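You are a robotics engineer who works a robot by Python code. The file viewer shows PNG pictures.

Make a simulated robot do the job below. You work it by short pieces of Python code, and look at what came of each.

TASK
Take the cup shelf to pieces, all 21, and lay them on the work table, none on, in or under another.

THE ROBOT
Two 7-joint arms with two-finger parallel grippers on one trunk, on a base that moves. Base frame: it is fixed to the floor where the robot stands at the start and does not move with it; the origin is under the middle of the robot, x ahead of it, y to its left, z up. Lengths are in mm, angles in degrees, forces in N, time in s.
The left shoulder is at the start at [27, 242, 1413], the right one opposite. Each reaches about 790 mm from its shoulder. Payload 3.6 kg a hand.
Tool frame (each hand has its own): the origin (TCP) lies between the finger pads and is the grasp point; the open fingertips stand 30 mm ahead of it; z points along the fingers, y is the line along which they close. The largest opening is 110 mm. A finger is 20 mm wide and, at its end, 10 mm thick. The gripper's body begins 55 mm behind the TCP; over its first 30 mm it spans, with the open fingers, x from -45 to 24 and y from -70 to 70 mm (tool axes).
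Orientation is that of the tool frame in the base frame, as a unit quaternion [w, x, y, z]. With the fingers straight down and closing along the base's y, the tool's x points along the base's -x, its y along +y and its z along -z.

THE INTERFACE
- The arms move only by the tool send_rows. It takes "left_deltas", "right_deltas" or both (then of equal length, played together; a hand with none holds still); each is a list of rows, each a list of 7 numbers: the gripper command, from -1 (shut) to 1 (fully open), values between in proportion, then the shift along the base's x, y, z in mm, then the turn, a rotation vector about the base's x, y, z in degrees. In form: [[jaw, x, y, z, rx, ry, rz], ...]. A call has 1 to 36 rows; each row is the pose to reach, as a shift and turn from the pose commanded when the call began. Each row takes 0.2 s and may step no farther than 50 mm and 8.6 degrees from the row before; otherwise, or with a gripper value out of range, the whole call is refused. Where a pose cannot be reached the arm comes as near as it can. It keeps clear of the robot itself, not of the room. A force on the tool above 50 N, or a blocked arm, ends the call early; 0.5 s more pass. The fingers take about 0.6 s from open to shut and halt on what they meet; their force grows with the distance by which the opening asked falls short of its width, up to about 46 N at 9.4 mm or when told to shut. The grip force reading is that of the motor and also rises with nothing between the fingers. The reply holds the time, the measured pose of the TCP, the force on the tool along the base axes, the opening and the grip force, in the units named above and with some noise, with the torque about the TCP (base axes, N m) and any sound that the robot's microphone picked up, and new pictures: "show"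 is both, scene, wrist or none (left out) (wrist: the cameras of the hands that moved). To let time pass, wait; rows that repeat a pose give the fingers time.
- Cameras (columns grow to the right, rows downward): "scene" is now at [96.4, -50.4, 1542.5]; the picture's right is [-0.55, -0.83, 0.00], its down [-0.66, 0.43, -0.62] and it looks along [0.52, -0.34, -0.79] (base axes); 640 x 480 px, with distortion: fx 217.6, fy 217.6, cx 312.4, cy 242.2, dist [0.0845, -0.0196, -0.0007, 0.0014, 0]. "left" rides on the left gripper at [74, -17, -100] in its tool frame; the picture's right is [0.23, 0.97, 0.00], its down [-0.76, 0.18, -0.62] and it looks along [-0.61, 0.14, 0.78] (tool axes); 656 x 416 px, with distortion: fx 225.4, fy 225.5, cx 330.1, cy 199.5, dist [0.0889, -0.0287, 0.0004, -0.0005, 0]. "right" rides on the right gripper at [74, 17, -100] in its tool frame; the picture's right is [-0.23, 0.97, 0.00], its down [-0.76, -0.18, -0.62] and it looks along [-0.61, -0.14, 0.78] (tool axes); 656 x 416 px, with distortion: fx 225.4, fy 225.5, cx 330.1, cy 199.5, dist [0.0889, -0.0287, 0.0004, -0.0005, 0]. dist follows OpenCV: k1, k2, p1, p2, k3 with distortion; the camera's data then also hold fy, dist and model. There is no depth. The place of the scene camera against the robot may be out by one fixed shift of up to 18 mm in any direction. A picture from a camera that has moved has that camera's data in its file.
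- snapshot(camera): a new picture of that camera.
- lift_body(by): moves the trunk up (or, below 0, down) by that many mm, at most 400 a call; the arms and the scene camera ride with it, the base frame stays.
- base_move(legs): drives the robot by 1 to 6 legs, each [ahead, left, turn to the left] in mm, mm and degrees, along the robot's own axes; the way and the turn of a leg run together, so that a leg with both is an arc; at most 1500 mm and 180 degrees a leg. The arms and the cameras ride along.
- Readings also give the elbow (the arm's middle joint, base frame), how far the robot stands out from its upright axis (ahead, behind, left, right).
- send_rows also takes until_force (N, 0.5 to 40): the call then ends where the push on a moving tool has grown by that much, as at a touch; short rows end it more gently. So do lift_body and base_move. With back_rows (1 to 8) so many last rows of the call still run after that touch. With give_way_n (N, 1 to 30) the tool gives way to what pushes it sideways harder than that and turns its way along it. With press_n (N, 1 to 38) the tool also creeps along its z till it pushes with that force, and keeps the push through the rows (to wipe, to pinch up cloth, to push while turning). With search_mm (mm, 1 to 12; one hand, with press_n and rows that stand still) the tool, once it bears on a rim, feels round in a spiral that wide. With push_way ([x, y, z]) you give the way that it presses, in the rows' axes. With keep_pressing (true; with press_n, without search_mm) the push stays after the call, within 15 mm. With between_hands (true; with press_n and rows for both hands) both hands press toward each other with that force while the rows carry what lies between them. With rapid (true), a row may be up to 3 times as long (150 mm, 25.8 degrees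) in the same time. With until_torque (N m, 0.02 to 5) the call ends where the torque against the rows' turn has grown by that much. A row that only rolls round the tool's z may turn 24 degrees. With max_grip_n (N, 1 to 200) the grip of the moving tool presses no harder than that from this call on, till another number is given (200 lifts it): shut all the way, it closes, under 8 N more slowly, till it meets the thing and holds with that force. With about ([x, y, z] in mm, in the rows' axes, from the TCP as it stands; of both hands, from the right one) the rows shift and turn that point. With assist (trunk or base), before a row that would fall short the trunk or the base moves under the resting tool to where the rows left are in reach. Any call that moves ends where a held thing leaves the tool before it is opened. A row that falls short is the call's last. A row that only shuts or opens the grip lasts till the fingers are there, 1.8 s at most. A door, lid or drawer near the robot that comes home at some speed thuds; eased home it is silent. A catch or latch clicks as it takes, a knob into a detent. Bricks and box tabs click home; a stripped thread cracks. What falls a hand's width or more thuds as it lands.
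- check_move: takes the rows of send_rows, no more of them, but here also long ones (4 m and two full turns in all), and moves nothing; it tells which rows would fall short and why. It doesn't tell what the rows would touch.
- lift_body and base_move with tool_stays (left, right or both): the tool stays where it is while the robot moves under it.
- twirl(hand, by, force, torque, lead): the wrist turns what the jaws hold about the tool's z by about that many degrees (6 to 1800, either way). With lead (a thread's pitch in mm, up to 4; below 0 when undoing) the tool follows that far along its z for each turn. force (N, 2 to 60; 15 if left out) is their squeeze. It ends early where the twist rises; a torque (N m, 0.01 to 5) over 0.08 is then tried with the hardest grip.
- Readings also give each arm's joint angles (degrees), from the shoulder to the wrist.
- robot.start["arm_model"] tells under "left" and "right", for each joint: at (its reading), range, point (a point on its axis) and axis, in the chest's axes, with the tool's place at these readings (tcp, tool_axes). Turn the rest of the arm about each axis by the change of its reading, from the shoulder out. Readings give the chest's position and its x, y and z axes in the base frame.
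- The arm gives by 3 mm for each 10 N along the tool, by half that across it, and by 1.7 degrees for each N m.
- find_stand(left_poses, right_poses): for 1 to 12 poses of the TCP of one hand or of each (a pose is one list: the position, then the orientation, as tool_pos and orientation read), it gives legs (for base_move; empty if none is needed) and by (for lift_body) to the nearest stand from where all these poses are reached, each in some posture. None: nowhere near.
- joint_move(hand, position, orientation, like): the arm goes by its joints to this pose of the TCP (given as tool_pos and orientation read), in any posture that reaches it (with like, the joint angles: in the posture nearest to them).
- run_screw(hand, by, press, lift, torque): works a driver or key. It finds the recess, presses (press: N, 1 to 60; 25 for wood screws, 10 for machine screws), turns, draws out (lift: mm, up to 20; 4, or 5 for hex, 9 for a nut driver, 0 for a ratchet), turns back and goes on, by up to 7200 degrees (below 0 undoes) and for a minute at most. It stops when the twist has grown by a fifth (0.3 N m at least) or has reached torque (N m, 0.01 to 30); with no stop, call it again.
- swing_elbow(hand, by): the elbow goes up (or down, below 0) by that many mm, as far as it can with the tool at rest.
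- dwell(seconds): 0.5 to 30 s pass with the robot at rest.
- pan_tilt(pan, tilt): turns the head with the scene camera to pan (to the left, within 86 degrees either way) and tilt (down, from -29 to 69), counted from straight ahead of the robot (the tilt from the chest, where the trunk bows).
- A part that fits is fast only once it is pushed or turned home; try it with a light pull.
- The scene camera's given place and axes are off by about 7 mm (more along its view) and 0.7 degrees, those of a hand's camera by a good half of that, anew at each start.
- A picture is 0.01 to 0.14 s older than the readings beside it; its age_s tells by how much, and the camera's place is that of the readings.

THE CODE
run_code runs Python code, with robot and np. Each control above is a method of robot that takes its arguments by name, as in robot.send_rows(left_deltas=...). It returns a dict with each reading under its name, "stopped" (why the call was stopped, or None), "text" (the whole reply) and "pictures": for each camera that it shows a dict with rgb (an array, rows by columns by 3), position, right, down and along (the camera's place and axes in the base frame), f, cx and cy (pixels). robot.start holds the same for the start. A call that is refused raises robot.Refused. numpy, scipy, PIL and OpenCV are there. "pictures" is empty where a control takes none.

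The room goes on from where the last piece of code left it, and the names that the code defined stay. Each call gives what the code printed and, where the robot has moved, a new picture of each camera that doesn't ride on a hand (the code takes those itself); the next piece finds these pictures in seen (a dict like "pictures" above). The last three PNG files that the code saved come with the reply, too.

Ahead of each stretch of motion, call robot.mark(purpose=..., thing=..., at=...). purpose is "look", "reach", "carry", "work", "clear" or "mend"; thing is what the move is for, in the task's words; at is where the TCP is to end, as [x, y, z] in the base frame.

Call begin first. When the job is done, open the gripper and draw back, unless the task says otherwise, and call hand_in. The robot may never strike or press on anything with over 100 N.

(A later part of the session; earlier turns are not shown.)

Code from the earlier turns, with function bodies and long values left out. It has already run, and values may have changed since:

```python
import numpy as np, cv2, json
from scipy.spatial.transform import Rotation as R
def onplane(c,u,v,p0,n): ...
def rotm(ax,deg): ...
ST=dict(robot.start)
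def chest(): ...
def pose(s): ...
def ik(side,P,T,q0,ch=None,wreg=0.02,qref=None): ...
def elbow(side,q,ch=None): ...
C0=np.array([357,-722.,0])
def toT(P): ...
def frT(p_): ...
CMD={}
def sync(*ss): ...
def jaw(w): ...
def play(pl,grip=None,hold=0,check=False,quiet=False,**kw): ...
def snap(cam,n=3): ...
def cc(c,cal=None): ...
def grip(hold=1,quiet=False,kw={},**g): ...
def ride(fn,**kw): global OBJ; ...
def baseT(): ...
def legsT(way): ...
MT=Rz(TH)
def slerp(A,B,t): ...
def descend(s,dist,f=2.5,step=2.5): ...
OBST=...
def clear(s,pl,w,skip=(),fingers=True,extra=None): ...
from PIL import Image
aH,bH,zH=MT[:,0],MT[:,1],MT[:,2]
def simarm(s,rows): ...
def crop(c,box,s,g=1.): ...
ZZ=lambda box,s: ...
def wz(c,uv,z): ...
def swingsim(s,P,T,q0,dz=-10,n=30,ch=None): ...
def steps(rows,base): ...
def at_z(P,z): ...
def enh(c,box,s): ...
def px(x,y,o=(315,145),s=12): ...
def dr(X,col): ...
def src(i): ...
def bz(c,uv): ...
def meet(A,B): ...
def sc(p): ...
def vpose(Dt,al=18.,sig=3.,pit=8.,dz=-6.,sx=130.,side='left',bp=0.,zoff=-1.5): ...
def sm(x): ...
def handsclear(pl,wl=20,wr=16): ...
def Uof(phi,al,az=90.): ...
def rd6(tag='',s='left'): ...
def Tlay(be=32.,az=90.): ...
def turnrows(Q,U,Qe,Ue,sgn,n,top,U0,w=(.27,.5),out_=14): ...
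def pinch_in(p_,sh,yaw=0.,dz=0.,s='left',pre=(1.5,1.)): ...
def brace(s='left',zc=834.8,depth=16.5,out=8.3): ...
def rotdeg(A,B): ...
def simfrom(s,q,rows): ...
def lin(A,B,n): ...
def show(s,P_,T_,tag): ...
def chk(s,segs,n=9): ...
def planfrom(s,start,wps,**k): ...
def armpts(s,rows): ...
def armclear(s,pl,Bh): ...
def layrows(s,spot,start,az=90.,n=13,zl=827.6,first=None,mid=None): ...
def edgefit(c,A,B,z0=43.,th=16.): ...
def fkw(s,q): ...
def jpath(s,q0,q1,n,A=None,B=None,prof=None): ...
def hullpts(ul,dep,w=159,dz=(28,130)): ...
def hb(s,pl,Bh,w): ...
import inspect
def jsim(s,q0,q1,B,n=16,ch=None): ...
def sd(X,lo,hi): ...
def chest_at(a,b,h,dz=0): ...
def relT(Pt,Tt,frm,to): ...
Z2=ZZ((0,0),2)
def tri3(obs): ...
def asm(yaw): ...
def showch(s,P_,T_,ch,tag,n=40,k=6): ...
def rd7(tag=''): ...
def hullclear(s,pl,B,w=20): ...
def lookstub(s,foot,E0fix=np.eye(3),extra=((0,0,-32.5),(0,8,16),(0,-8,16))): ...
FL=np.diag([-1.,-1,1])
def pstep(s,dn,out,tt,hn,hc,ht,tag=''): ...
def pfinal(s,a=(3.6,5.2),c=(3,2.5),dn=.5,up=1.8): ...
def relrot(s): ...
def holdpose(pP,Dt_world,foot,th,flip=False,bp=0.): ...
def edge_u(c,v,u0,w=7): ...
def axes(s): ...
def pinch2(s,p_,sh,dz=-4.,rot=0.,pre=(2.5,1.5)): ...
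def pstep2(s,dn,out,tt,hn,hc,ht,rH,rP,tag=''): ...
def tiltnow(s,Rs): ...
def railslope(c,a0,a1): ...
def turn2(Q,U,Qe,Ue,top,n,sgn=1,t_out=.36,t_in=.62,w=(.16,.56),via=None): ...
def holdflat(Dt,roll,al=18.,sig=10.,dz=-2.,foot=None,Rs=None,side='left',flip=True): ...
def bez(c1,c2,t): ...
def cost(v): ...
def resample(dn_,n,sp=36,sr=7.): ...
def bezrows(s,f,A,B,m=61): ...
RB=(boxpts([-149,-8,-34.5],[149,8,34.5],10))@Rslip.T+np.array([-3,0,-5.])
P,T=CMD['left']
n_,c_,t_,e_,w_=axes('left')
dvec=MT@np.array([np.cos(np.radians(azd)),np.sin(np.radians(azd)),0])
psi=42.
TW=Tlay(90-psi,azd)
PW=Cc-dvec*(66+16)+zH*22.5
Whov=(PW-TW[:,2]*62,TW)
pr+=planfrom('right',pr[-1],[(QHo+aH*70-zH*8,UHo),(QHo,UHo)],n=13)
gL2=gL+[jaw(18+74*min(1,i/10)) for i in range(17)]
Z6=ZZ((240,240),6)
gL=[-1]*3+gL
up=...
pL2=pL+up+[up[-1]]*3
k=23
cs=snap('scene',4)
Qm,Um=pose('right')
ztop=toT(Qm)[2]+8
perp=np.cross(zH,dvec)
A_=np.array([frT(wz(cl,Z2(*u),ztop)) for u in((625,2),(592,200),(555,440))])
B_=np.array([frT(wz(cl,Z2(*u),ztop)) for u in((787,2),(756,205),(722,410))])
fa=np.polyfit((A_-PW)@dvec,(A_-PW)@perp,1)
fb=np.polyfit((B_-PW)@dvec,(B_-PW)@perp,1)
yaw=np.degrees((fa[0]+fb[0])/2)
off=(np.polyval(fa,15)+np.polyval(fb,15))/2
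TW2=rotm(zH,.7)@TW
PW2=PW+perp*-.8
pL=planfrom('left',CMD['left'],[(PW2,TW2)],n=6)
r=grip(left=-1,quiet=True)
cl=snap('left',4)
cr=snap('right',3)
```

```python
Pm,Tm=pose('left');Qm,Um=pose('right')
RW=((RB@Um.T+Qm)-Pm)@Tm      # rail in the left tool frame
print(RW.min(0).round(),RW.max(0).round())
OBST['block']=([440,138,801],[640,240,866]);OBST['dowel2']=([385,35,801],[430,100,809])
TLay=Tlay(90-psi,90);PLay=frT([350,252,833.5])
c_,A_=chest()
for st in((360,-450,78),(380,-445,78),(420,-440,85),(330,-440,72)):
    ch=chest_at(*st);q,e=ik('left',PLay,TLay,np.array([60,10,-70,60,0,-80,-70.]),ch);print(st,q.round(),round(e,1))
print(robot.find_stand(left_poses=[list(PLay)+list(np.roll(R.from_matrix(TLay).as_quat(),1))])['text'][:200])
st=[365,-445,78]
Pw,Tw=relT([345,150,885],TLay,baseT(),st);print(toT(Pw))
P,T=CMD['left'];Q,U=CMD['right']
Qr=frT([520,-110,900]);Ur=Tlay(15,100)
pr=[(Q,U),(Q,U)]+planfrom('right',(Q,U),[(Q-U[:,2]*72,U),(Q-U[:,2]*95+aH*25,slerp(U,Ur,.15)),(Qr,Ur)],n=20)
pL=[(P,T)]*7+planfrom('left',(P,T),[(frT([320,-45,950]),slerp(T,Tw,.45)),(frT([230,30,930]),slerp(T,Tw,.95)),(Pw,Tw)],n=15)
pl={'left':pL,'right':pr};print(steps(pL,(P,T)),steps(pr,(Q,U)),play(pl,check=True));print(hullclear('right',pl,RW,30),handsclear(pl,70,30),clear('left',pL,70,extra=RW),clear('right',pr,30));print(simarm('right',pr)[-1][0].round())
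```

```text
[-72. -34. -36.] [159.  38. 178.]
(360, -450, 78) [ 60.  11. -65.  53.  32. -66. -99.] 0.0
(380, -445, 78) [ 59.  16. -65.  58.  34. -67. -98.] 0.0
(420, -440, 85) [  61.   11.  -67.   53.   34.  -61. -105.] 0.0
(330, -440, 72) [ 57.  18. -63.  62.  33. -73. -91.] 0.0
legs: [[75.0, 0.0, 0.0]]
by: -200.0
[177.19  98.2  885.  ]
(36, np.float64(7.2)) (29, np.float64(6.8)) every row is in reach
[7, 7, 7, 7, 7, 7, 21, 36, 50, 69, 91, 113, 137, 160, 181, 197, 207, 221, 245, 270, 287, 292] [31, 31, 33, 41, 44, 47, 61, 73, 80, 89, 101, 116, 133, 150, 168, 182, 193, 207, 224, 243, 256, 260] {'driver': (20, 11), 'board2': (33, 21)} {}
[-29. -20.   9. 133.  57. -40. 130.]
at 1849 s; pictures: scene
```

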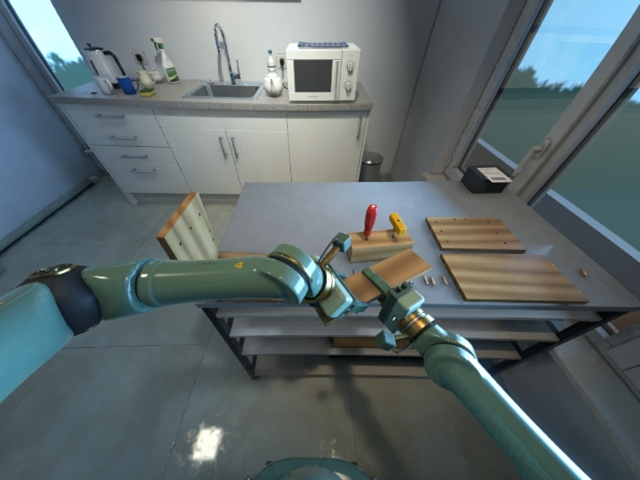

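```python
qR=np.array(ST['right_joint angles'])
A0=(Q-U[:,2]*75+zH*3,U);q0,e=ik('right',*A0,qR);print(q0.round(),e)
Ur=Uof(0,0,92);Qr=frT([500,-125,880])
q1,e=ik('right',Qr,Ur,np.array([10,22,-60,100,-55,-70,55.]));print(q1.round(),e,toT(elbow('right',q1)).round())
def blend(t):
    q=q0+(q1-q0)*t;q[1]+=14*np.sin(np.pi*t);return q
D_=bezrows('right',blend,A0,(Qr,Ur))
for p_,t_ in D_[::10]: print(toT(p_).round(),(MT.T@t_[:,2]).round(2),(MT.T@t_[:,0]).round(2))
pr=[(Q,U),(Q,U)]+resample(lin((Q,U),A0,10)[:-1]+D_,30)
pL=[(P,T)]*7+planfrom('left',(P,T),[(frT([305,-50,950]),slerp(T,Tw,.4)),(frT([215,20,930]),slerp(T,Tw,.95)),(Pw,Tw)],n=19);pL+=[pL[-1]]*6
pl={'left':pL,'right':pr};print(steps(pL,(P,T)),steps(pr,(Q,U)),play(pl,check=True));print(hullclear('right',pl,RW,30),handsclear(pl,70,30),clear('left',pL,70,extra=RW),clear('right',pr,30));print([x[0].round().astype(int).tolist() for x in simarm('right',pr)][::5])
```

```text
[-15.  38. -19. 122.  47.   5.  66.] 0.0038735645548750326
[  2.  44. -64. 119. -60. -78.  37.] 0.006019010696030658 [ 758. -425.  973.]
[499. -76. 928.] [-0.53  0.85 -0.  ] [-0.85 -0.53  0.  ]
[ 487. -105.  866.] [-0.62  0.73 -0.3 ] [-0.53 -0.67 -0.52]
[ 513. -125.  812.] [-0.51  0.67 -0.54] [-0.   -0.63 -0.78]
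[ 547. -130.  786.] [-0.31  0.71 -0.63] [ 0.5  -0.44 -0.74]
[ 559. -124.  790.] [-0.15  0.82 -0.55] [ 0.82 -0.2  -0.53]
[ 540. -118.  822.] [-0.06  0.94 -0.33] [ 0.97 -0.02 -0.25]
[ 500. -125.  880.] [-0.03  1.   -0.  ] [ 1.    0.03 -0.  ]
(30, np.float64(5.7)) (25, np.float64(8.4)) every row is in reach
[7, 7, 6, 6, 5, 4, 5, 8, 16, 34, 60, 89, 119, 150, 181, 209, 231, 248, 266, 282, 296, 314, 333, 342, 341, 332, 320, 311, 303, 298, 296, 295] [31, 31, 36, 43, 44, 44, 37, 26, 30, 47, 70, 94, 119, 146, 174, 203, 228, 249, 267, 283, 297, 312, 324, 328, 326, 315, 301, 287, 276, 269, 265, 264] {'driver': (29, 11), 'board2': (33, 25)} {}
[[-1, 28, -23, 113, 48, -4, 66], [-13, 37, -20, 121, 48, 3, 65], [-13, 45, -25, 122, 36, -9, 54], [-13, 49, -28, 121, 21, -25, 41], [-16, 46, -29, 120, -4, -38, 27], [-19, 36, -31, 120, -48, -43, 21], [-17, 32, -38, 119, -78, -53, 27]]
at 1849 s; pictures: scene
```

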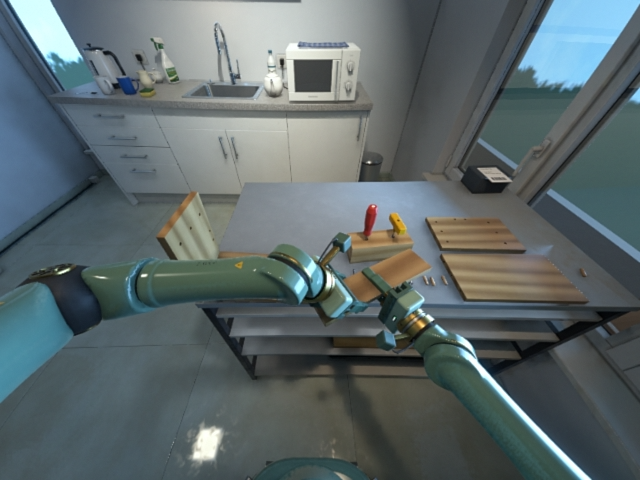

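```python
m=len(D_);D2=[(A0[0]+(Qr-A0[0])*sm(i/(m-1)*1.25)+aH*22*np.sin(np.pi*i/(m-1))-zH*15*np.sin(np.pi*i/(m-1)),t_) for i,(p_,t_) in enumerate(D_)]
pr=[(Q,U),(Q,U)]+resample(lin((Q,U),A0,10)[:-1]+D2,29,sp=24)
pL=[(P,T)]*8+planfrom('left',(P,T),[(frT([305,-50,950]),slerp(T,Tw,.4)),(frT([215,20,930]),slerp(T,Tw,.95)),(Pw,Tw)],n=20);pL+=[pL[-1]]*3
pl={'left':pL,'right':pr};t=play(pl,check=True);sr=steps(pr,(Q,U));print(sr,t,hullclear('right',pl,RW,32)[:12],min(handsclear(pl,70,30)),clear('right',pr,30))
if 'short' not in t and sr[1]<8.6:
    robot.mark(purpose='carry',thing='rail',at=PLay.round().tolist())
    r=play(pl,grip={'right':[jaw(26),jaw(34)]},quiet=True);print(r['stopped'],'short' in r['text'],ST['right_joint angles'],ST['left_joint angles']);rd7()
    if not r['stopped'] and 'short' not in r['text']:
        r=ride(robot.base_move,legs=legsT([st]));print(baseT(),toT(pose('left')[0]),toT(pose('right')[0]))
    cl=snap('left',4);cs=snap('scene',4)
    Image.fromarray(crop(cl,(0,0,656,416),2,.8)).save('l.png');Image.fromarray(crop(cs,(120,140,440,380),4,.8)).save('s.png')
```

```text
(24, np.float64(9.0)) every row is in reach [8, 8, 7, 7, 6, 6, 5, 8, 8, 15, 27, 46] 31 {}
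at 1849 s; pictures: scene
```

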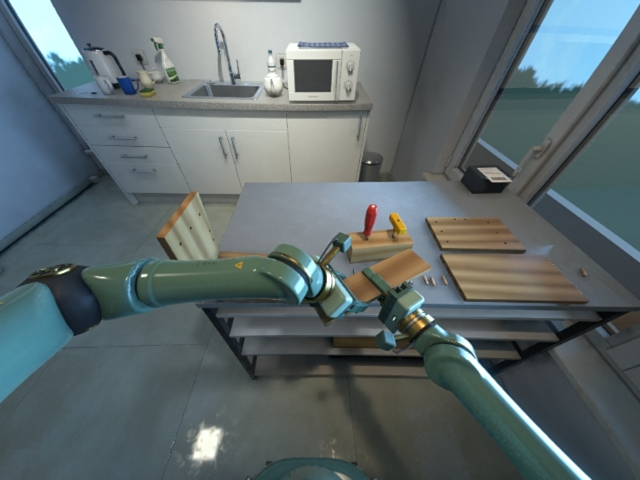

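```python
pr=[(Q,U),(Q,U)]+resample(lin((Q,U),A0,10)[:-1]+D2,32,sp=24)
pL=[(P,T)]*9+planfrom('left',(P,T),[(frT([305,-50,950]),slerp(T,Tw,.4)),(frT([215,20,930]),slerp(T,Tw,.95)),(Pw,Tw)],n=23);pL+=[pL[-1]]*2
pl={'left':pL,'right':pr};t=play(pl,check=True);sr=steps(pr,(Q,U));print(sr,t,hullclear('right',pl,RW,32)[:13])
if 'short' not in t and sr[1]<8.6:
    robot.mark(purpose='carry',thing='rail',at=PLay.round().tolist())
    r=play(pl,grip={'right':[jaw(26),jaw(34)]},quiet=True);print(r['stopped'],'short' in r['text'],ST['right_joint angles'],ST['left_joint angles']);rd7()
    if not r['stopped'] and 'short' not in r['text']:
        r=ride(robot.base_move,legs=legsT([st]));print(baseT(),toT(pose('left')[0]),toT(pose('right')[0]))
    cl=snap('left',4);cs=snap('scene',4)
    Image.fromarray(crop(cl,(0,0,656,416),2,.8)).save('l.png');Image.fromarray(crop(cs,(120,140,440,380),4,.8)).save('s.png')
```

```text
(20, np.float64(8.1)) every row is in reach [8, 8, 7, 7, 7, 6, 5, 7, 8, 8, 13, 23, 37]
None False [-5.3, 41.1, -55.0, 118.8, -66.4, -70.2, 33.9] [61.0, 27.1, -76.6, 93.3, 45.5, -94.3, -71.5]
 1856.7 R [-0.6  0.2 -0.3] [-0.01 -0.   -0.02] L [ 0.5  0.  -0.8] [-0.13 -0.05  0.  ] pR [ 501.  -125.   879.4] pL [177.2  98.8 882.2] w 69.8 33.9
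t=1858.2 stopped=None
L p=[733.5, -669.9, 881.5] F=[-0.5, -0.5, -0.2] M=[-0.16, 0.03, -0.04] w=69.8 g=45.9 q=[61, 27, -77, 93, 46, -94, -72]
R p=[915.7, -1019.3, 878.9] F=[-0.3, 0.4, 0.4] M=[-0.02, 0.01, 0.0] w=33.9 g=0.0 q=[-5, 41, -55, 119, -66, -70, 34]
stops so far: 5, the hardest at 78 N
[589.2, -1245.2, 62.4] [611.5, -1209.4, 1218.4] [614.0, 318.0, 427.0, 504.0]
[np.float64(362.80191353225877), np.float64(-442.7525850148494), np.float64(77.81759178719066)] [349.15 150.21 881.5 ] [ 617.59 -138.26  878.9 ]
at 1858 s; pictures: scene, l.png, s.png
```

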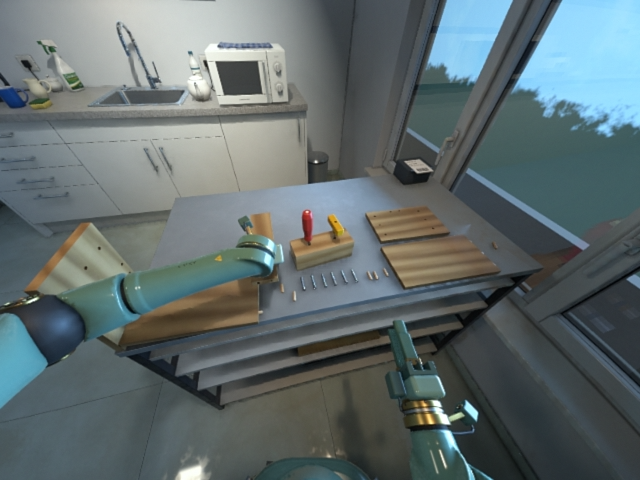

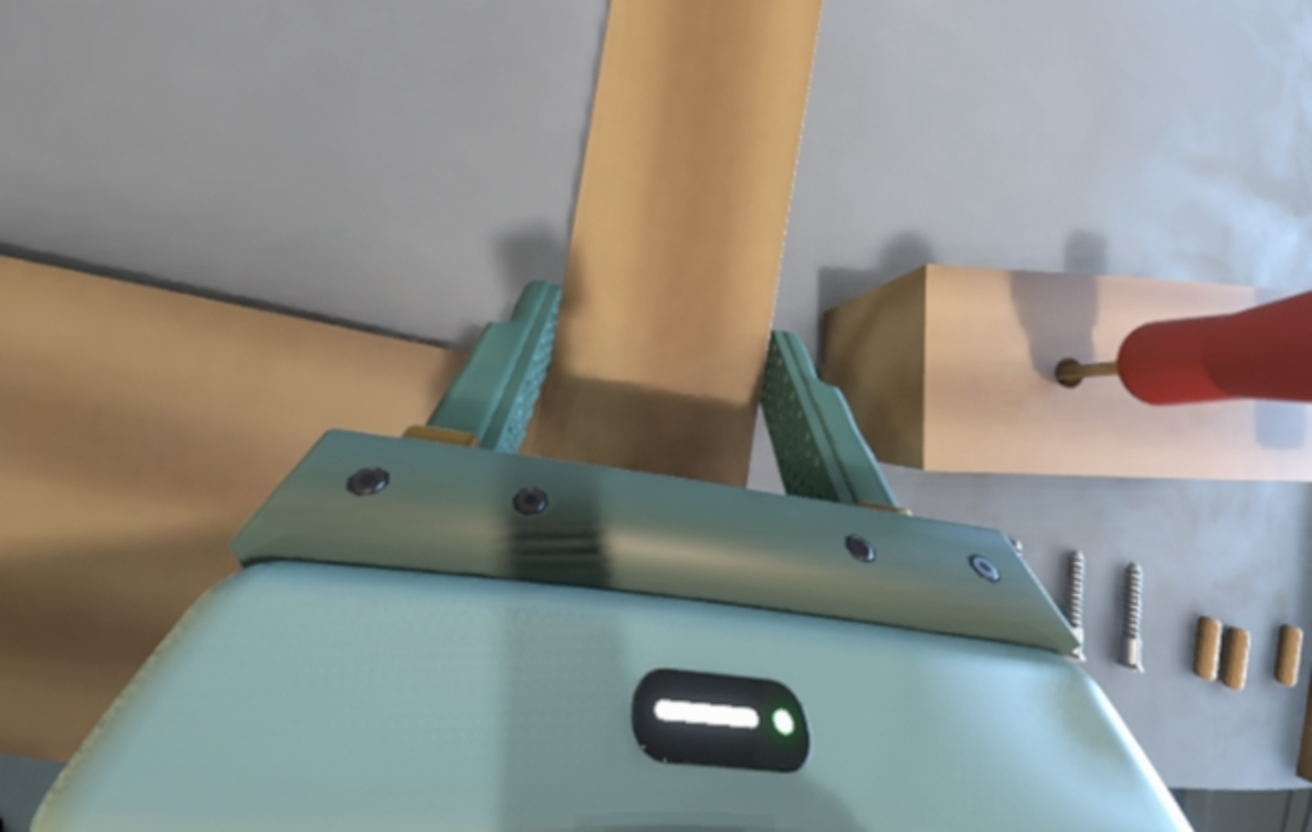

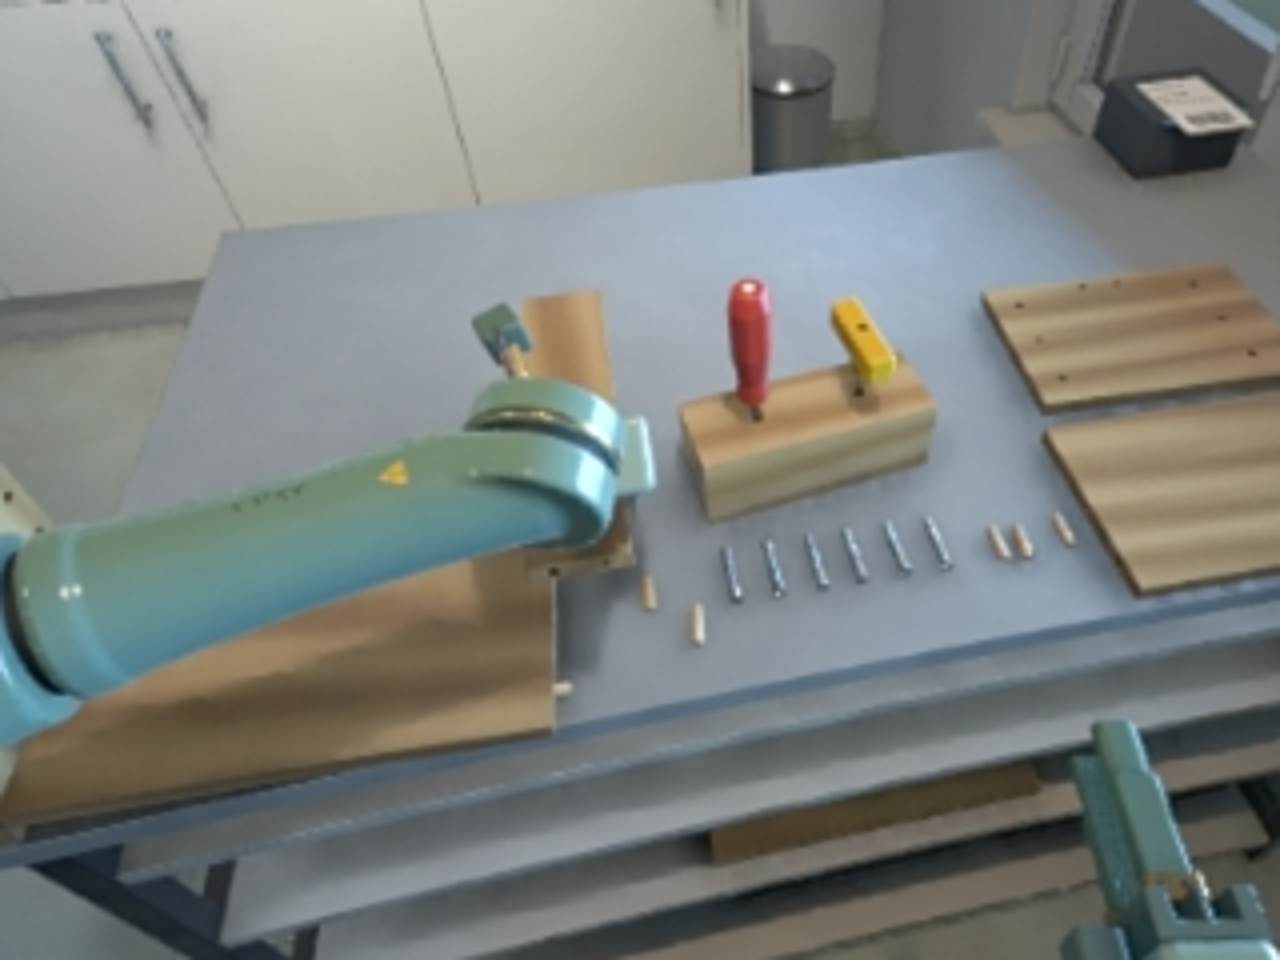

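```python
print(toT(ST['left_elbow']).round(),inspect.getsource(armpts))
def armobst(s,rows,names=('SL','driver','key'),rad=62):
    out={}
    for i,A in enumerate(armpts(s,rows)):
        X=(A-C0)@MT
        for n_ in names:
            d=sd(X,*OBST[n_]).min()-rad
            if n_ not in out or d<out[n_][0]: out[n_]=(round(d),i)
    return out
P,T=CMD['left']
PLay=frT([348,254,836])
rows=planfrom('left',(P,T),[(PLay+zH*26-bH*25,TLay),(PLay+zH*10,TLay),(PLay,TLay)],n=10)
print(play({'left':rows},check=True),armobst('left',[(P,T)]+rows),clear('left',rows,70,extra=RW),[x[2].round().tolist() for x in simarm('left',rows)][::3])
print('B2 rear',[wz(cl,Z2(*u),z).round(1).tolist() for u,z in(((2,256),828),((460,352),819))],'block',[wz(cl,Z2(*u),z).round(1).tolist() for u,z in(((926,265),866),((924,470),866),((826,312),801))])
```

```text
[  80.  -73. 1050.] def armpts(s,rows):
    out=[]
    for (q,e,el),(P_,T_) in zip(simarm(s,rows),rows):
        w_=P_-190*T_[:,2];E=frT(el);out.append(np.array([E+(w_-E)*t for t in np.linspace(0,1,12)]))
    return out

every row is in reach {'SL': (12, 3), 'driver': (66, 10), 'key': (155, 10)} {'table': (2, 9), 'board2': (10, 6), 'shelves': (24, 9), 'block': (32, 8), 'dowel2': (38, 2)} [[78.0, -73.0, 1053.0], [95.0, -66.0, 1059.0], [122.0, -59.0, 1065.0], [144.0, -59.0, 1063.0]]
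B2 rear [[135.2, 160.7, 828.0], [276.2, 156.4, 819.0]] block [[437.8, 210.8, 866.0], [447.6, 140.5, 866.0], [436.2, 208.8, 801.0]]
at 1858 s; pictures: scene
```

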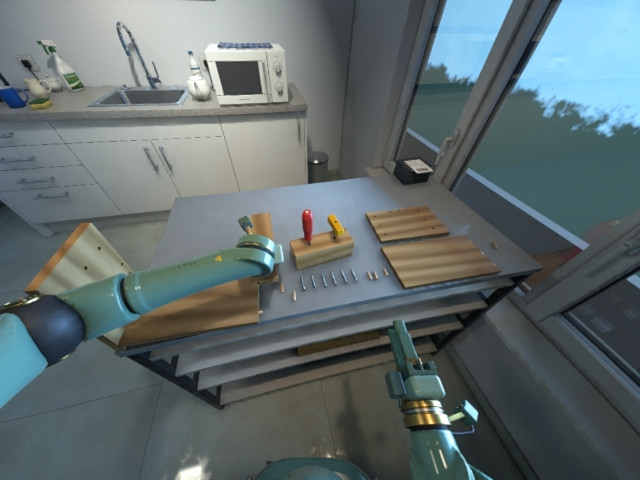

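```python
PLay=frT([348,254,839])
rows=planfrom('left',(P,T),[(PLay+zH*28-bH*22,TLay),(PLay+zH*10,TLay),(PLay,TLay)],n=10)
robot.mark(purpose='carry',thing='rail',at=(PLay-zH*4).round().tolist())
r=play({'left':rows},quiet=True);print(r['stopped'],'short' in r['text']);rd7()
r=descend('left',7,f=2.5);rd7()
cl=snap('left',4);Image.fromarray(crop(cl,(150,0,500,270),3,.8)).save('l.png')
```

```text
None False
 1860.7 R [-0.6  1.   0.4] [0.03 0.02 0.  ] L [-0.3 -0.3 -0.7] [-0.17 -0.03 -0.04] pR [ 617.2 -137.4  879.2] pL [347.5 254.1 835.6] w 69.8 33.9
t=1862.1 stopped=None
L p=[760.4, -567.6, 831.1] F=[1.4, 1.8, 2.3] M=[0.4, -0.26, 0.01] w=69.8 g=46.1 q=[66, 15, -79, 54, 39, -63, -91]
R p=[915.4, -1018.7, 879.3] F=[-0.1, -0.6, 0.0] M=[0.03, 0.01, 0.03] w=33.9 g=0.1 q=[-5, 41, -55, 119, -66, -70, 34]
left joints allow a turn about the tool's z of: [90.0, -320.0]
stops so far: 5, the hardest at 78 N
 1862.1 R [ 0.1 -0.6  0. ] [0.03 0.02 0.03] L [0.9 2.1 2.3] [ 0.45 -0.14  0.01] pR [ 617.1 -137.8  879.3] pL [347.9 256.  831.1] w 69.8 33.9
at 1862 s; pictures: scene, l.png
```

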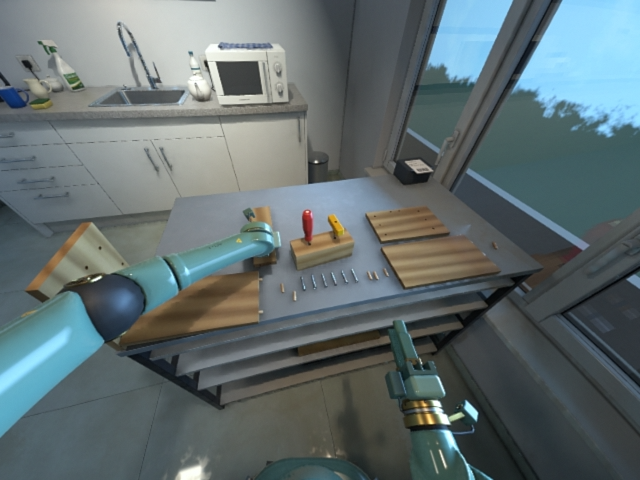

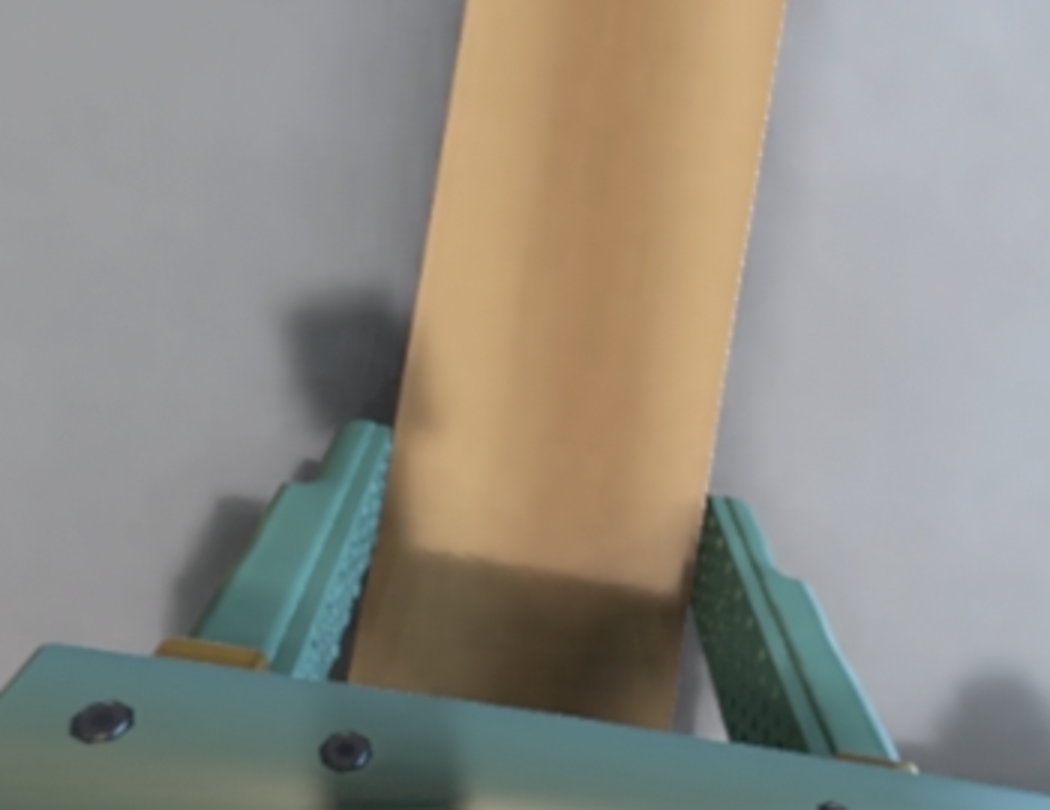

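```python
OBST['railF']=([312,185,801],[384,487,817])
st=[185,-458,90];P,T=CMD['left'];Q,U=CMD['right']
Pw,Tw=relT([33,-72,860],Tlay(0),baseT(),st);Qw,Uw=relT([215,-110,835],Uof(0,0,90),baseT(),st);print(toT(Pw),toT(Qw))
pL=[(P,T),(P,T)]+planfrom('left',(P,T),[(P-T[:,2]*45,T),(frT([345,110,905]),slerp(T,Tw,.3)),(frT([325,10,895]),slerp(T,Tw,.8)),(Pw,Tw)],n=16)
pr=[(Q,U)]*6+planfrom('right',(Q,U),[(Qw,Uw)],n=12)
pl={'left':pL,'right':pr};print(play(pl,check=True),armobst('left',pL),clear('left',pL[3:],84),clear('right',pr,40),min(handsclear(pl,40,40)));print([x[2].round().astype(int).tolist() for x in simarm('left',pL)][::2]);print(simarm('left',pL)[-1][0].round(),simarm('right',pr)[-1][0].round())
ch=chest_at(*st)
for s,Pq,Tq,q0 in(('right',[190,-36,818],Uof(0,0,90),[10,10,-60,90,-65,-78,50]),('left',[33,25,855],Tlay(0),[39,27,-90,103,-27,-100,-51]),('left',[33,-52,855],Tlay(0),[39,27,-90,103,-27,-100,-51]),('left',[222,-33,809],Uof(0,0,90)@FL,[25,0,-72,67,-48,-93,45])):
    q,e=ik(s,frT(Pq),Tq,np.array(q0,float),ch);print(s,Pq,q.round(),round(e,1))
```

```text
[295.19 -33.48 860.  ] [ 465.11 -108.95  835.  ]
every row is in reach {'SL': (14, 5), 'driver': (66, 1), 'key': (155, 1)} {'railF': (6, 0), 'table': (16, 0), 'board2': (30, 14), 'block': (32, 0), 'shelves': (38, 0)} {} 77
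[[147, -61, 1062], [142, -61, 1062], [114, -62, 1063], [76, -77, 1049], [51, -97, 1033], [33, -118, 1017], [19, -139, 1004], [6, -161, 994], [-2, -177, 987]]
[  35.   39.  -99.  110.  -32. -108.  -35.] [  0.  12. -64.  95. -73. -76.  31.]
right [190, -36, 818] [ 10.  18. -56.  89. -60. -79.  37.] 0.0
left [33, 25, 855] [ 50.  14. -96.  77. -33. -78. -42.] 0.0
left [33, -52, 855] [ 43.  20. -97.  92. -34. -88. -44.] 0.0
left [222, -33, 809] [ 31. -21. -86.  40. -56. -77.  51.] 0.0
at 1862 s; pictures: scene
```

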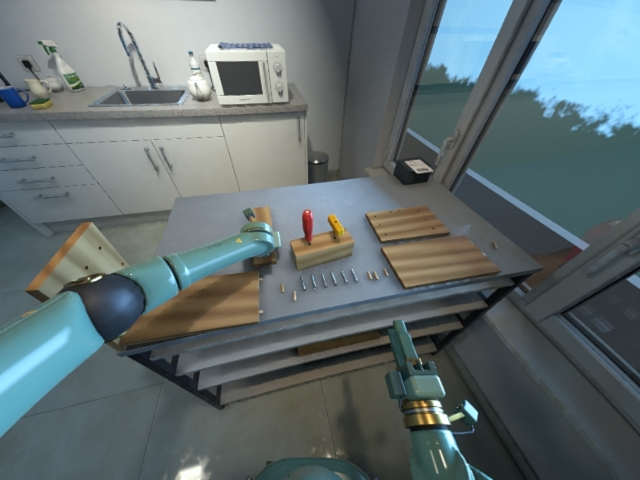

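```python
c_,A_=chest();ch=chest_at(*st)
for s,Pq,Tq,q0 in(('right',[190,-36,818],Uof(0,0,90),[10,10,-60,90,-65,-78,50]),('left',[33,25,855],Tlay(0),[39,27,-90,103,-27,-100,-51]),('left',[222,-33,809],Uof(0,0,90)@FL,[25,0,-72,67,-48,-93,45])):
    q,e=ik(s,frT(Pq),Tq,np.array(q0,float),ch);print(s,Pq,q.round(),round(e,1))
for o in swingsim('left',*CMD['left'],np.array(ST['left_joint angles']),dz=-15,n=6): print(o)
for via in([(frT([352,225,868]),slerp(T,Tw,.35)),(frT([362,120,880]),slerp(T,Tw,.75)),(frT([345,10,880]),slerp(T,Tw,1.))],[(frT([350,232,868]),slerp(T,Tw,.45)),(frT([370,150,878]),slerp(T,Tw,.95)),(frT([370,20,878]),Tw)]):
    pL=[(P,T),(P,T)]+planfrom('left',(P,T),via+[(Pw,Tw)],n=17)
    print(play({'left':pL},check=True),armobst('left',pL),clear('left',pL[2:],84),[x[2].round().astype(int).tolist() for x in simarm('left',pL)][2::2])
```

```text
right [190, -36, 818] [ 14.   6. -66.  80. -65. -77.  35.] 0.0
left [33, 25, 855] [ 41.  35. -92.  98. -33. -91. -39.] 0.0
left [222, -33, 809] [ 23.   2. -80.  71. -51. -90.  44.] 0.0
(array([ 62.,  14., -70.,  55.,  35., -65., -96.]), array([ 149.,  -70., 1047.]), np.float64(0.0))
(array([  58.,   12.,  -60.,   55.,   30.,  -66., -101.]), array([ 155.,  -81., 1032.]), np.float64(0.0))
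(array([  53.,    9.,  -49.,   55.,   24.,  -67., -107.]), array([ 165.,  -93., 1017.]), np.float64(0.0))
(array([  49.,    4.,  -35.,   55.,   16.,  -68., -115.]), array([ 183., -109., 1002.]), np.float64(0.0))
(array([  44.,   -7.,  -10.,   55.,   -2.,  -64., -132.]), array([ 228., -137.,  989.]), np.float64(0.2))
(array([  44.,   -7.,   -9.,   55.,   -2.,  -64., -133.]), array([ 229., -139.,  987.]), np.float64(1.5))
every row is in reach {'SL': (23, 6), 'driver': (66, 1), 'key': (155, 1)} {'table': (4, 0), 'railF': (4, 2), 'board2': (21, 10), 'block': (22, 7), 'shelves': (26, 0), 'dowel2': (38, 9)} [[143, -62, 1061], [123, -66, 1055], [97, -77, 1043], [74, -98, 1022], [59, -122, 1001], [43, -148, 985], [27, -175, 973], [0, -195, 974], [-10, -203, 976]]
every row is in reach {'SL': (25, 6), 'driver': (66, 1), 'key': (155, 1)} {'table': (4, 0), 'railF': (4, 2), 'block': (13, 8), 'board2': (13, 11), 'shelves': (26, 0), 'dowel2': (26, 9)} [[143, -62, 1061], [122, -67, 1053], [97, -79, 1040], [82, -98, 1019], [75, -118, 999], [62, -146, 979], [43, -178, 964], [3, -201, 969], [-11, -210, 973]]
at 1862 s; pictures: scene
```

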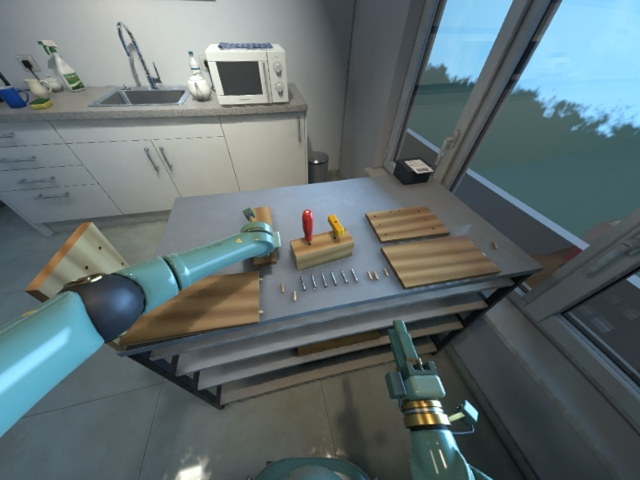

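```python
via=[(frT([350,232,866]),slerp(T,Tw,.25)),(frT([362,120,884]),slerp(T,Tw,.75)),(frT([345,10,882]),slerp(T,Tw,1.))]
pL=[(P+zH*2,T),(P+zH*2,T)]+planfrom('left',(P+zH*2,T),via+[(Pw,Tw)],n=17)
pr=[(Q,U)]*8+planfrom('right',(Q,U),[(Qw,Uw)],n=11)
pl={'left':pL,'right':pr};t=play(pl,check=True);print(t,armobst('left',pL),min(handsclear(pl,40,40)))
assert 'short' not in t
robot.mark(purpose='clear',thing='rail',at=Pw.round().tolist())
r=play(pl,grip={'left':[jaw(78),jaw(84)]+[jaw(84)]*6+[jaw(84-6*i) for i in range(1,9)],'right':jaw(40)},quiet=True);print(r['stopped'],'short' in r['text'],[l for l in r['text'].split('\n') if 'sound' in l]);rd7()
if not r['stopped']:
    robot.mark(purpose='reach',thing='side panel and lower board',at=frT([33,25,855]).round().tolist())
    r=ride(robot.base_move,legs=legsT([st]));print(baseT(),toT(pose('left')[0]),toT(pose('right')[0]))
    cl=snap('left',5);cs=snap('scene',5);cr=snap('right',5)
    Image.fromarray(crop(cl,(0,0,656,416),2,.8)).save('l.png');Image.fromarray(crop(cs,(160,140,480,380),4,.8)).save('s.png');Image.fromarray(crop(cr,(0,0,656,416),2,.7)).save('r.png')
```

```text
every row is in reach {'SL': (22, 5), 'driver': (66, 1), 'key': (155, 0)} 77
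None False []
 1866.2 R [-0.3  0.4 -0.9] [-0.02  0.01 -0.03] L [-0.2  0.3  0.1] [-0.02 -0.01  0.02] pR [ 465.2 -108.3  834.4] pL [293.8 -33.9 856.3] w 36.5 39.7
t=1868.3 stopped=None
L p=[366.0, -798.4, 855.3] F=[-0.1, -0.6, 0.2] M=[0.02, 0.03, 0.0] w=36.5 g=0.1 q=[29, 39, -92, 110, -37, -103, -40]
R p=[532.9, -884.6, 835.5] F=[0.6, -0.6, 0.4] M=[0.02, -0.01, 0.0] w=39.7 g=0.1 q=[0, 12, -64, 95, -74, -76, 31]
stops so far: 5, the hardest at 78 N
[415.8, -1212.7, 74.8] [424.0, -1171.3, 1218.6] [419.0, 304.0, 478.0, 349.0]
[np.float64(186.99719661974277), np.float64(-457.46691514945354), np.float64(89.96850674895228)] [ 28.97 -71.27 855.3 ] [ 212.76 -110.05  835.5 ]
at 1868 s; pictures: scene, l.png, s.png, r.png
```

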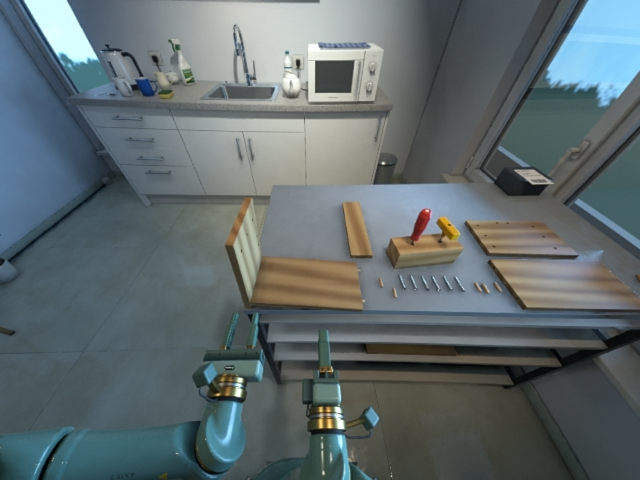

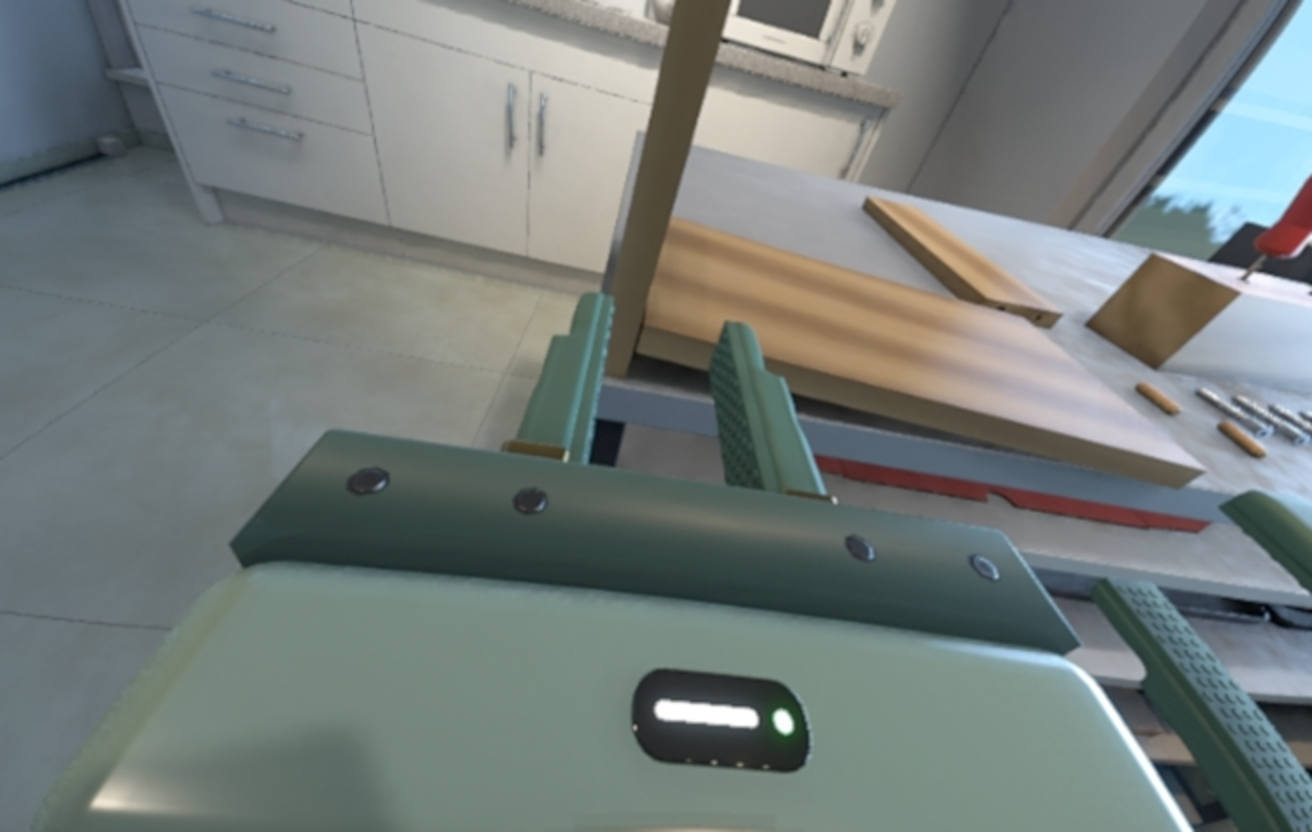

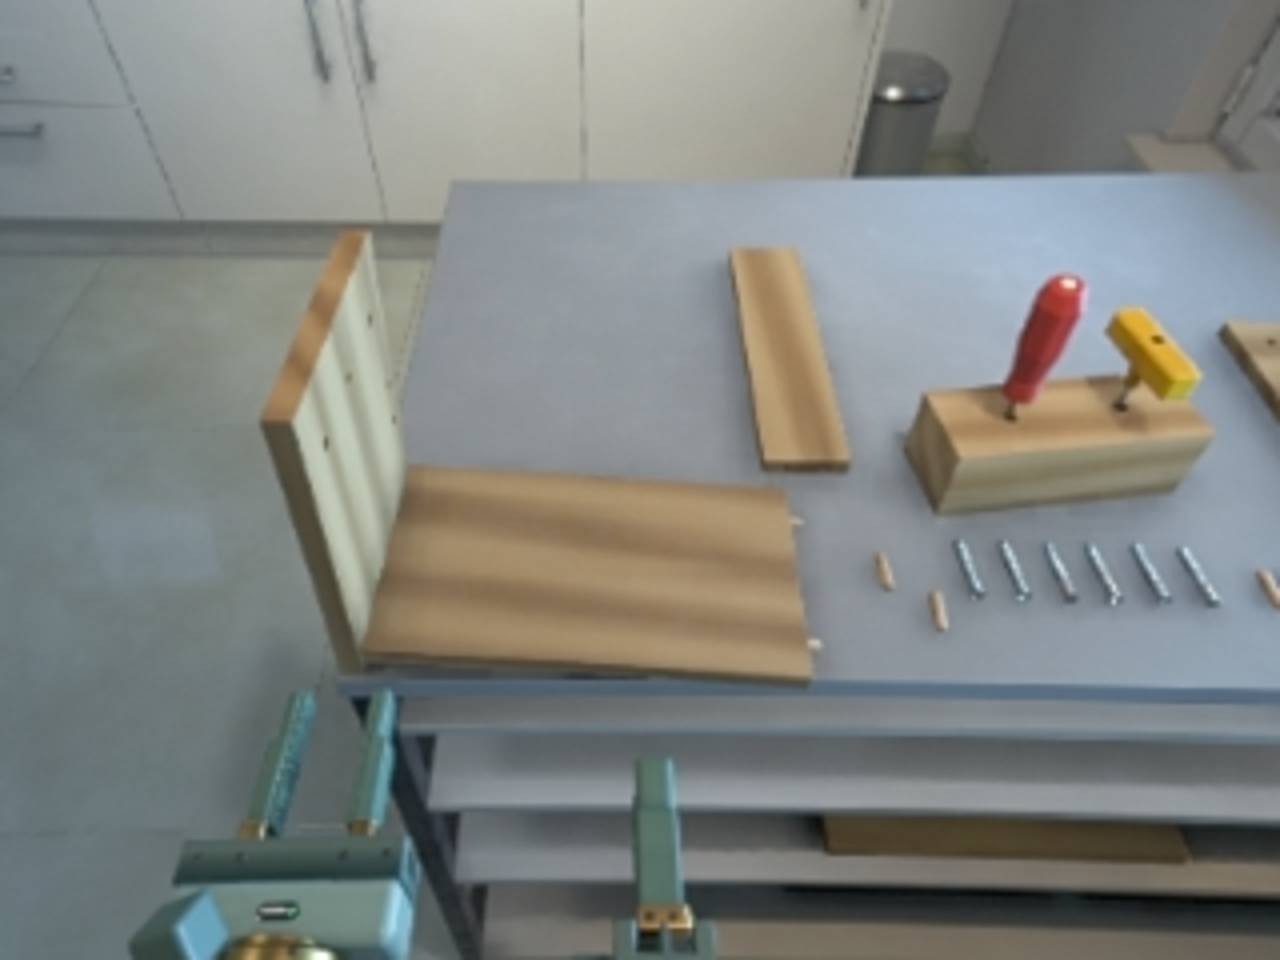

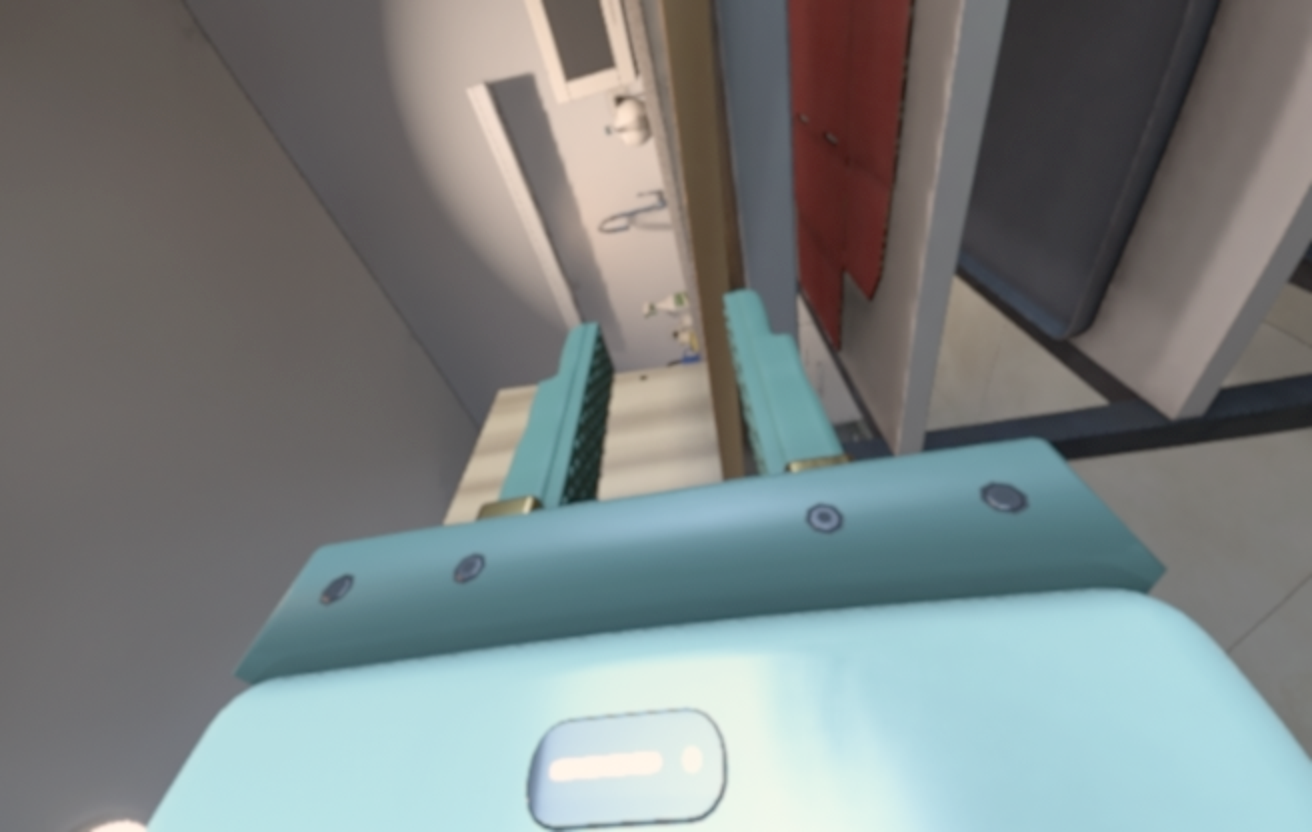

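```python
Z4=ZZ((160,140),4)
for k,(s_,l_) in {'B2 FR top':((811,676),(1206,472)),'B2 FL top':((365,651),(644,327)),'B2 RL top':((408,464),(670,216)),'SL foot':((340,672),(606,375))}.items():
    print(k,*tri3([(cs,Z4(*s_)),(cl,Z2(*l_))]))
print([(wz(cs,Z4(*u),z)+[6.5,6,0]).round(1).tolist() for u,z in(((811,676),817),((786,489),817),((365,651),836),((408,464),836),((261,421),1051),((291,421),1051),((343,233),1051),((336,678),801),((900,682),801))])
print('left',[wz(cl,Z2(*u),z).round(1).tolist() for u,z in(((606,375),801),((625,378),801),((1180,489),801),((1206,472),817),((644,327),836),((800,420),801),((1220,492),801))])
k=cc(cl);print([toT(onplane(k,*(np.array(Z2(*u))+[0,1.1]),frT([0,3,0]),bH)).round(1).tolist() for u in((675,2),(732,2),(640,170),(679,190),(621,270),(652,290))])
k=cc(cr);print('B2 edge',[toT(onplane(k,*(np.array(Z2(*u))+[2.9,2.4]),frT([0,-2,0]),bH)).round(1).tolist() for u in((663,2),(713,2),(694,250),(727,250),(722,470),(745,470),(790,2),(795,250))])
```

```text
B2 FR top [319.5  -4.4 816.8] [0.4, 0.1]
B2 FL top [ 26.    2.4 834.3] [0.3, 0.1]
B2 RL top [ 35.8 156.5 836.1] [8.5, 2.6]
SL foot [ 11.6  -3.2 810. ] [6.3, 1.9]
[[319.4, -4.1, 817.0], [325.2, 154.5, 817.0], [26.8, 1.3, 836.0], [27.2, 161.5, 836.0], [18.7, 3.2, 1051.0], [32.7, 3.3, 1051.0], [23.6, 159.5, 1051.0], [0.8, 0.9, 801.0], [382.3, 1.3, 801.0]]
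left [[13.2, 6.8, 801.0], [22.6, 7.2, 801.0], [323.5, -2.0, 801.0], [318.9, -4.8, 817.0], [25.7, -0.4, 836.0], [112.7, -1.2, 801.0], [352.1, 1.6, 801.0]]
[[14.7, 3.0, 938.8], [30.5, 3.0, 942.2], [12.7, 3.0, 895.1], [27.6, 3.0, 891.9], [11.9, 3.0, 857.8], [25.9, 3.0, 852.1]]
B2 edge [[290.1, -2.0, 817.7], [286.1, -2.0, 801.3], [204.1, -2.0, 822.0], [200.5, -2.0, 806.9], [45.1, -2.0, 830.6], [41.6, -2.0, 815.1], [279.9, -2.0, 776.0], [192.8, -2.0, 776.1]]
at 1868 s; pictures: none, as the robot has not moved
```

```python
sync();OBST['table']=([0,0,779],[1180,630,801]);OBST['shelves']=([0,9,300],[1180,630,779])
tl=np.radians(3.5);ea,eb,ez=asm(-1.3);TSL=np.stack([ez,np.cross(eb,ez),eb],1);PSL=frT([19.8,30.5,855.5])
ea0,eb0,ez0=asm(0.);TSL0=np.stack([ez0,np.cross(eb0,ez0),eb0],1);PSL0=frT([33,-54,855.8])
UB=np.stack([ea0,np.cross(eb0,ea0),eb0],1);PB=frT([188,-37.5,817.2])
pL=planfrom('left',CMD['left'],[(PSL-eb*62,TSL),(PSL,TSL)],n=9);gL=[jaw(36)]*7+[jaw(30),jaw(24)]+[jaw(14),-1,-1,-1];pL+=[pL[-1]]*4
pr=planfrom('right',CMD['right'],[(PB-bH*25,UB),(PB,UB)],n=11);pr+=[pr[-1]]*2
pl={'left':pL,'right':pr};t=play(pl,check=True);print(t,min(handsclear(pl,30,40)));assert 'short' not in t
robot.mark(purpose='reach',thing='side panel and lower board',at=PSL.round().tolist())
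r=play(pl,grip={'left':gL},quiet=True);print(r['stopped']);rd7()
cr=snap('right',4);k=cc(cr);Image.fromarray(crop(cr,(200,0,480,260),4,.7)).save('r.png')
cl=snap('left',3);Image.fromarray(crop(cl,(200,0,656,300),3,.7)).save('l.png')
```

```text
every row is in reach 69
None
 1871.7 R [-0.2  0.8 -0.3] [-0.02 -0.01  0.02] L [2.6 0.2 3.8] [-0.71  0.04  0.05] pR [185.7 -36.9 816.6] pL [ 18.8  31.7 855.8] w 16.1 39.7
at 1872 s; pictures: scene, r.png, l.png
```

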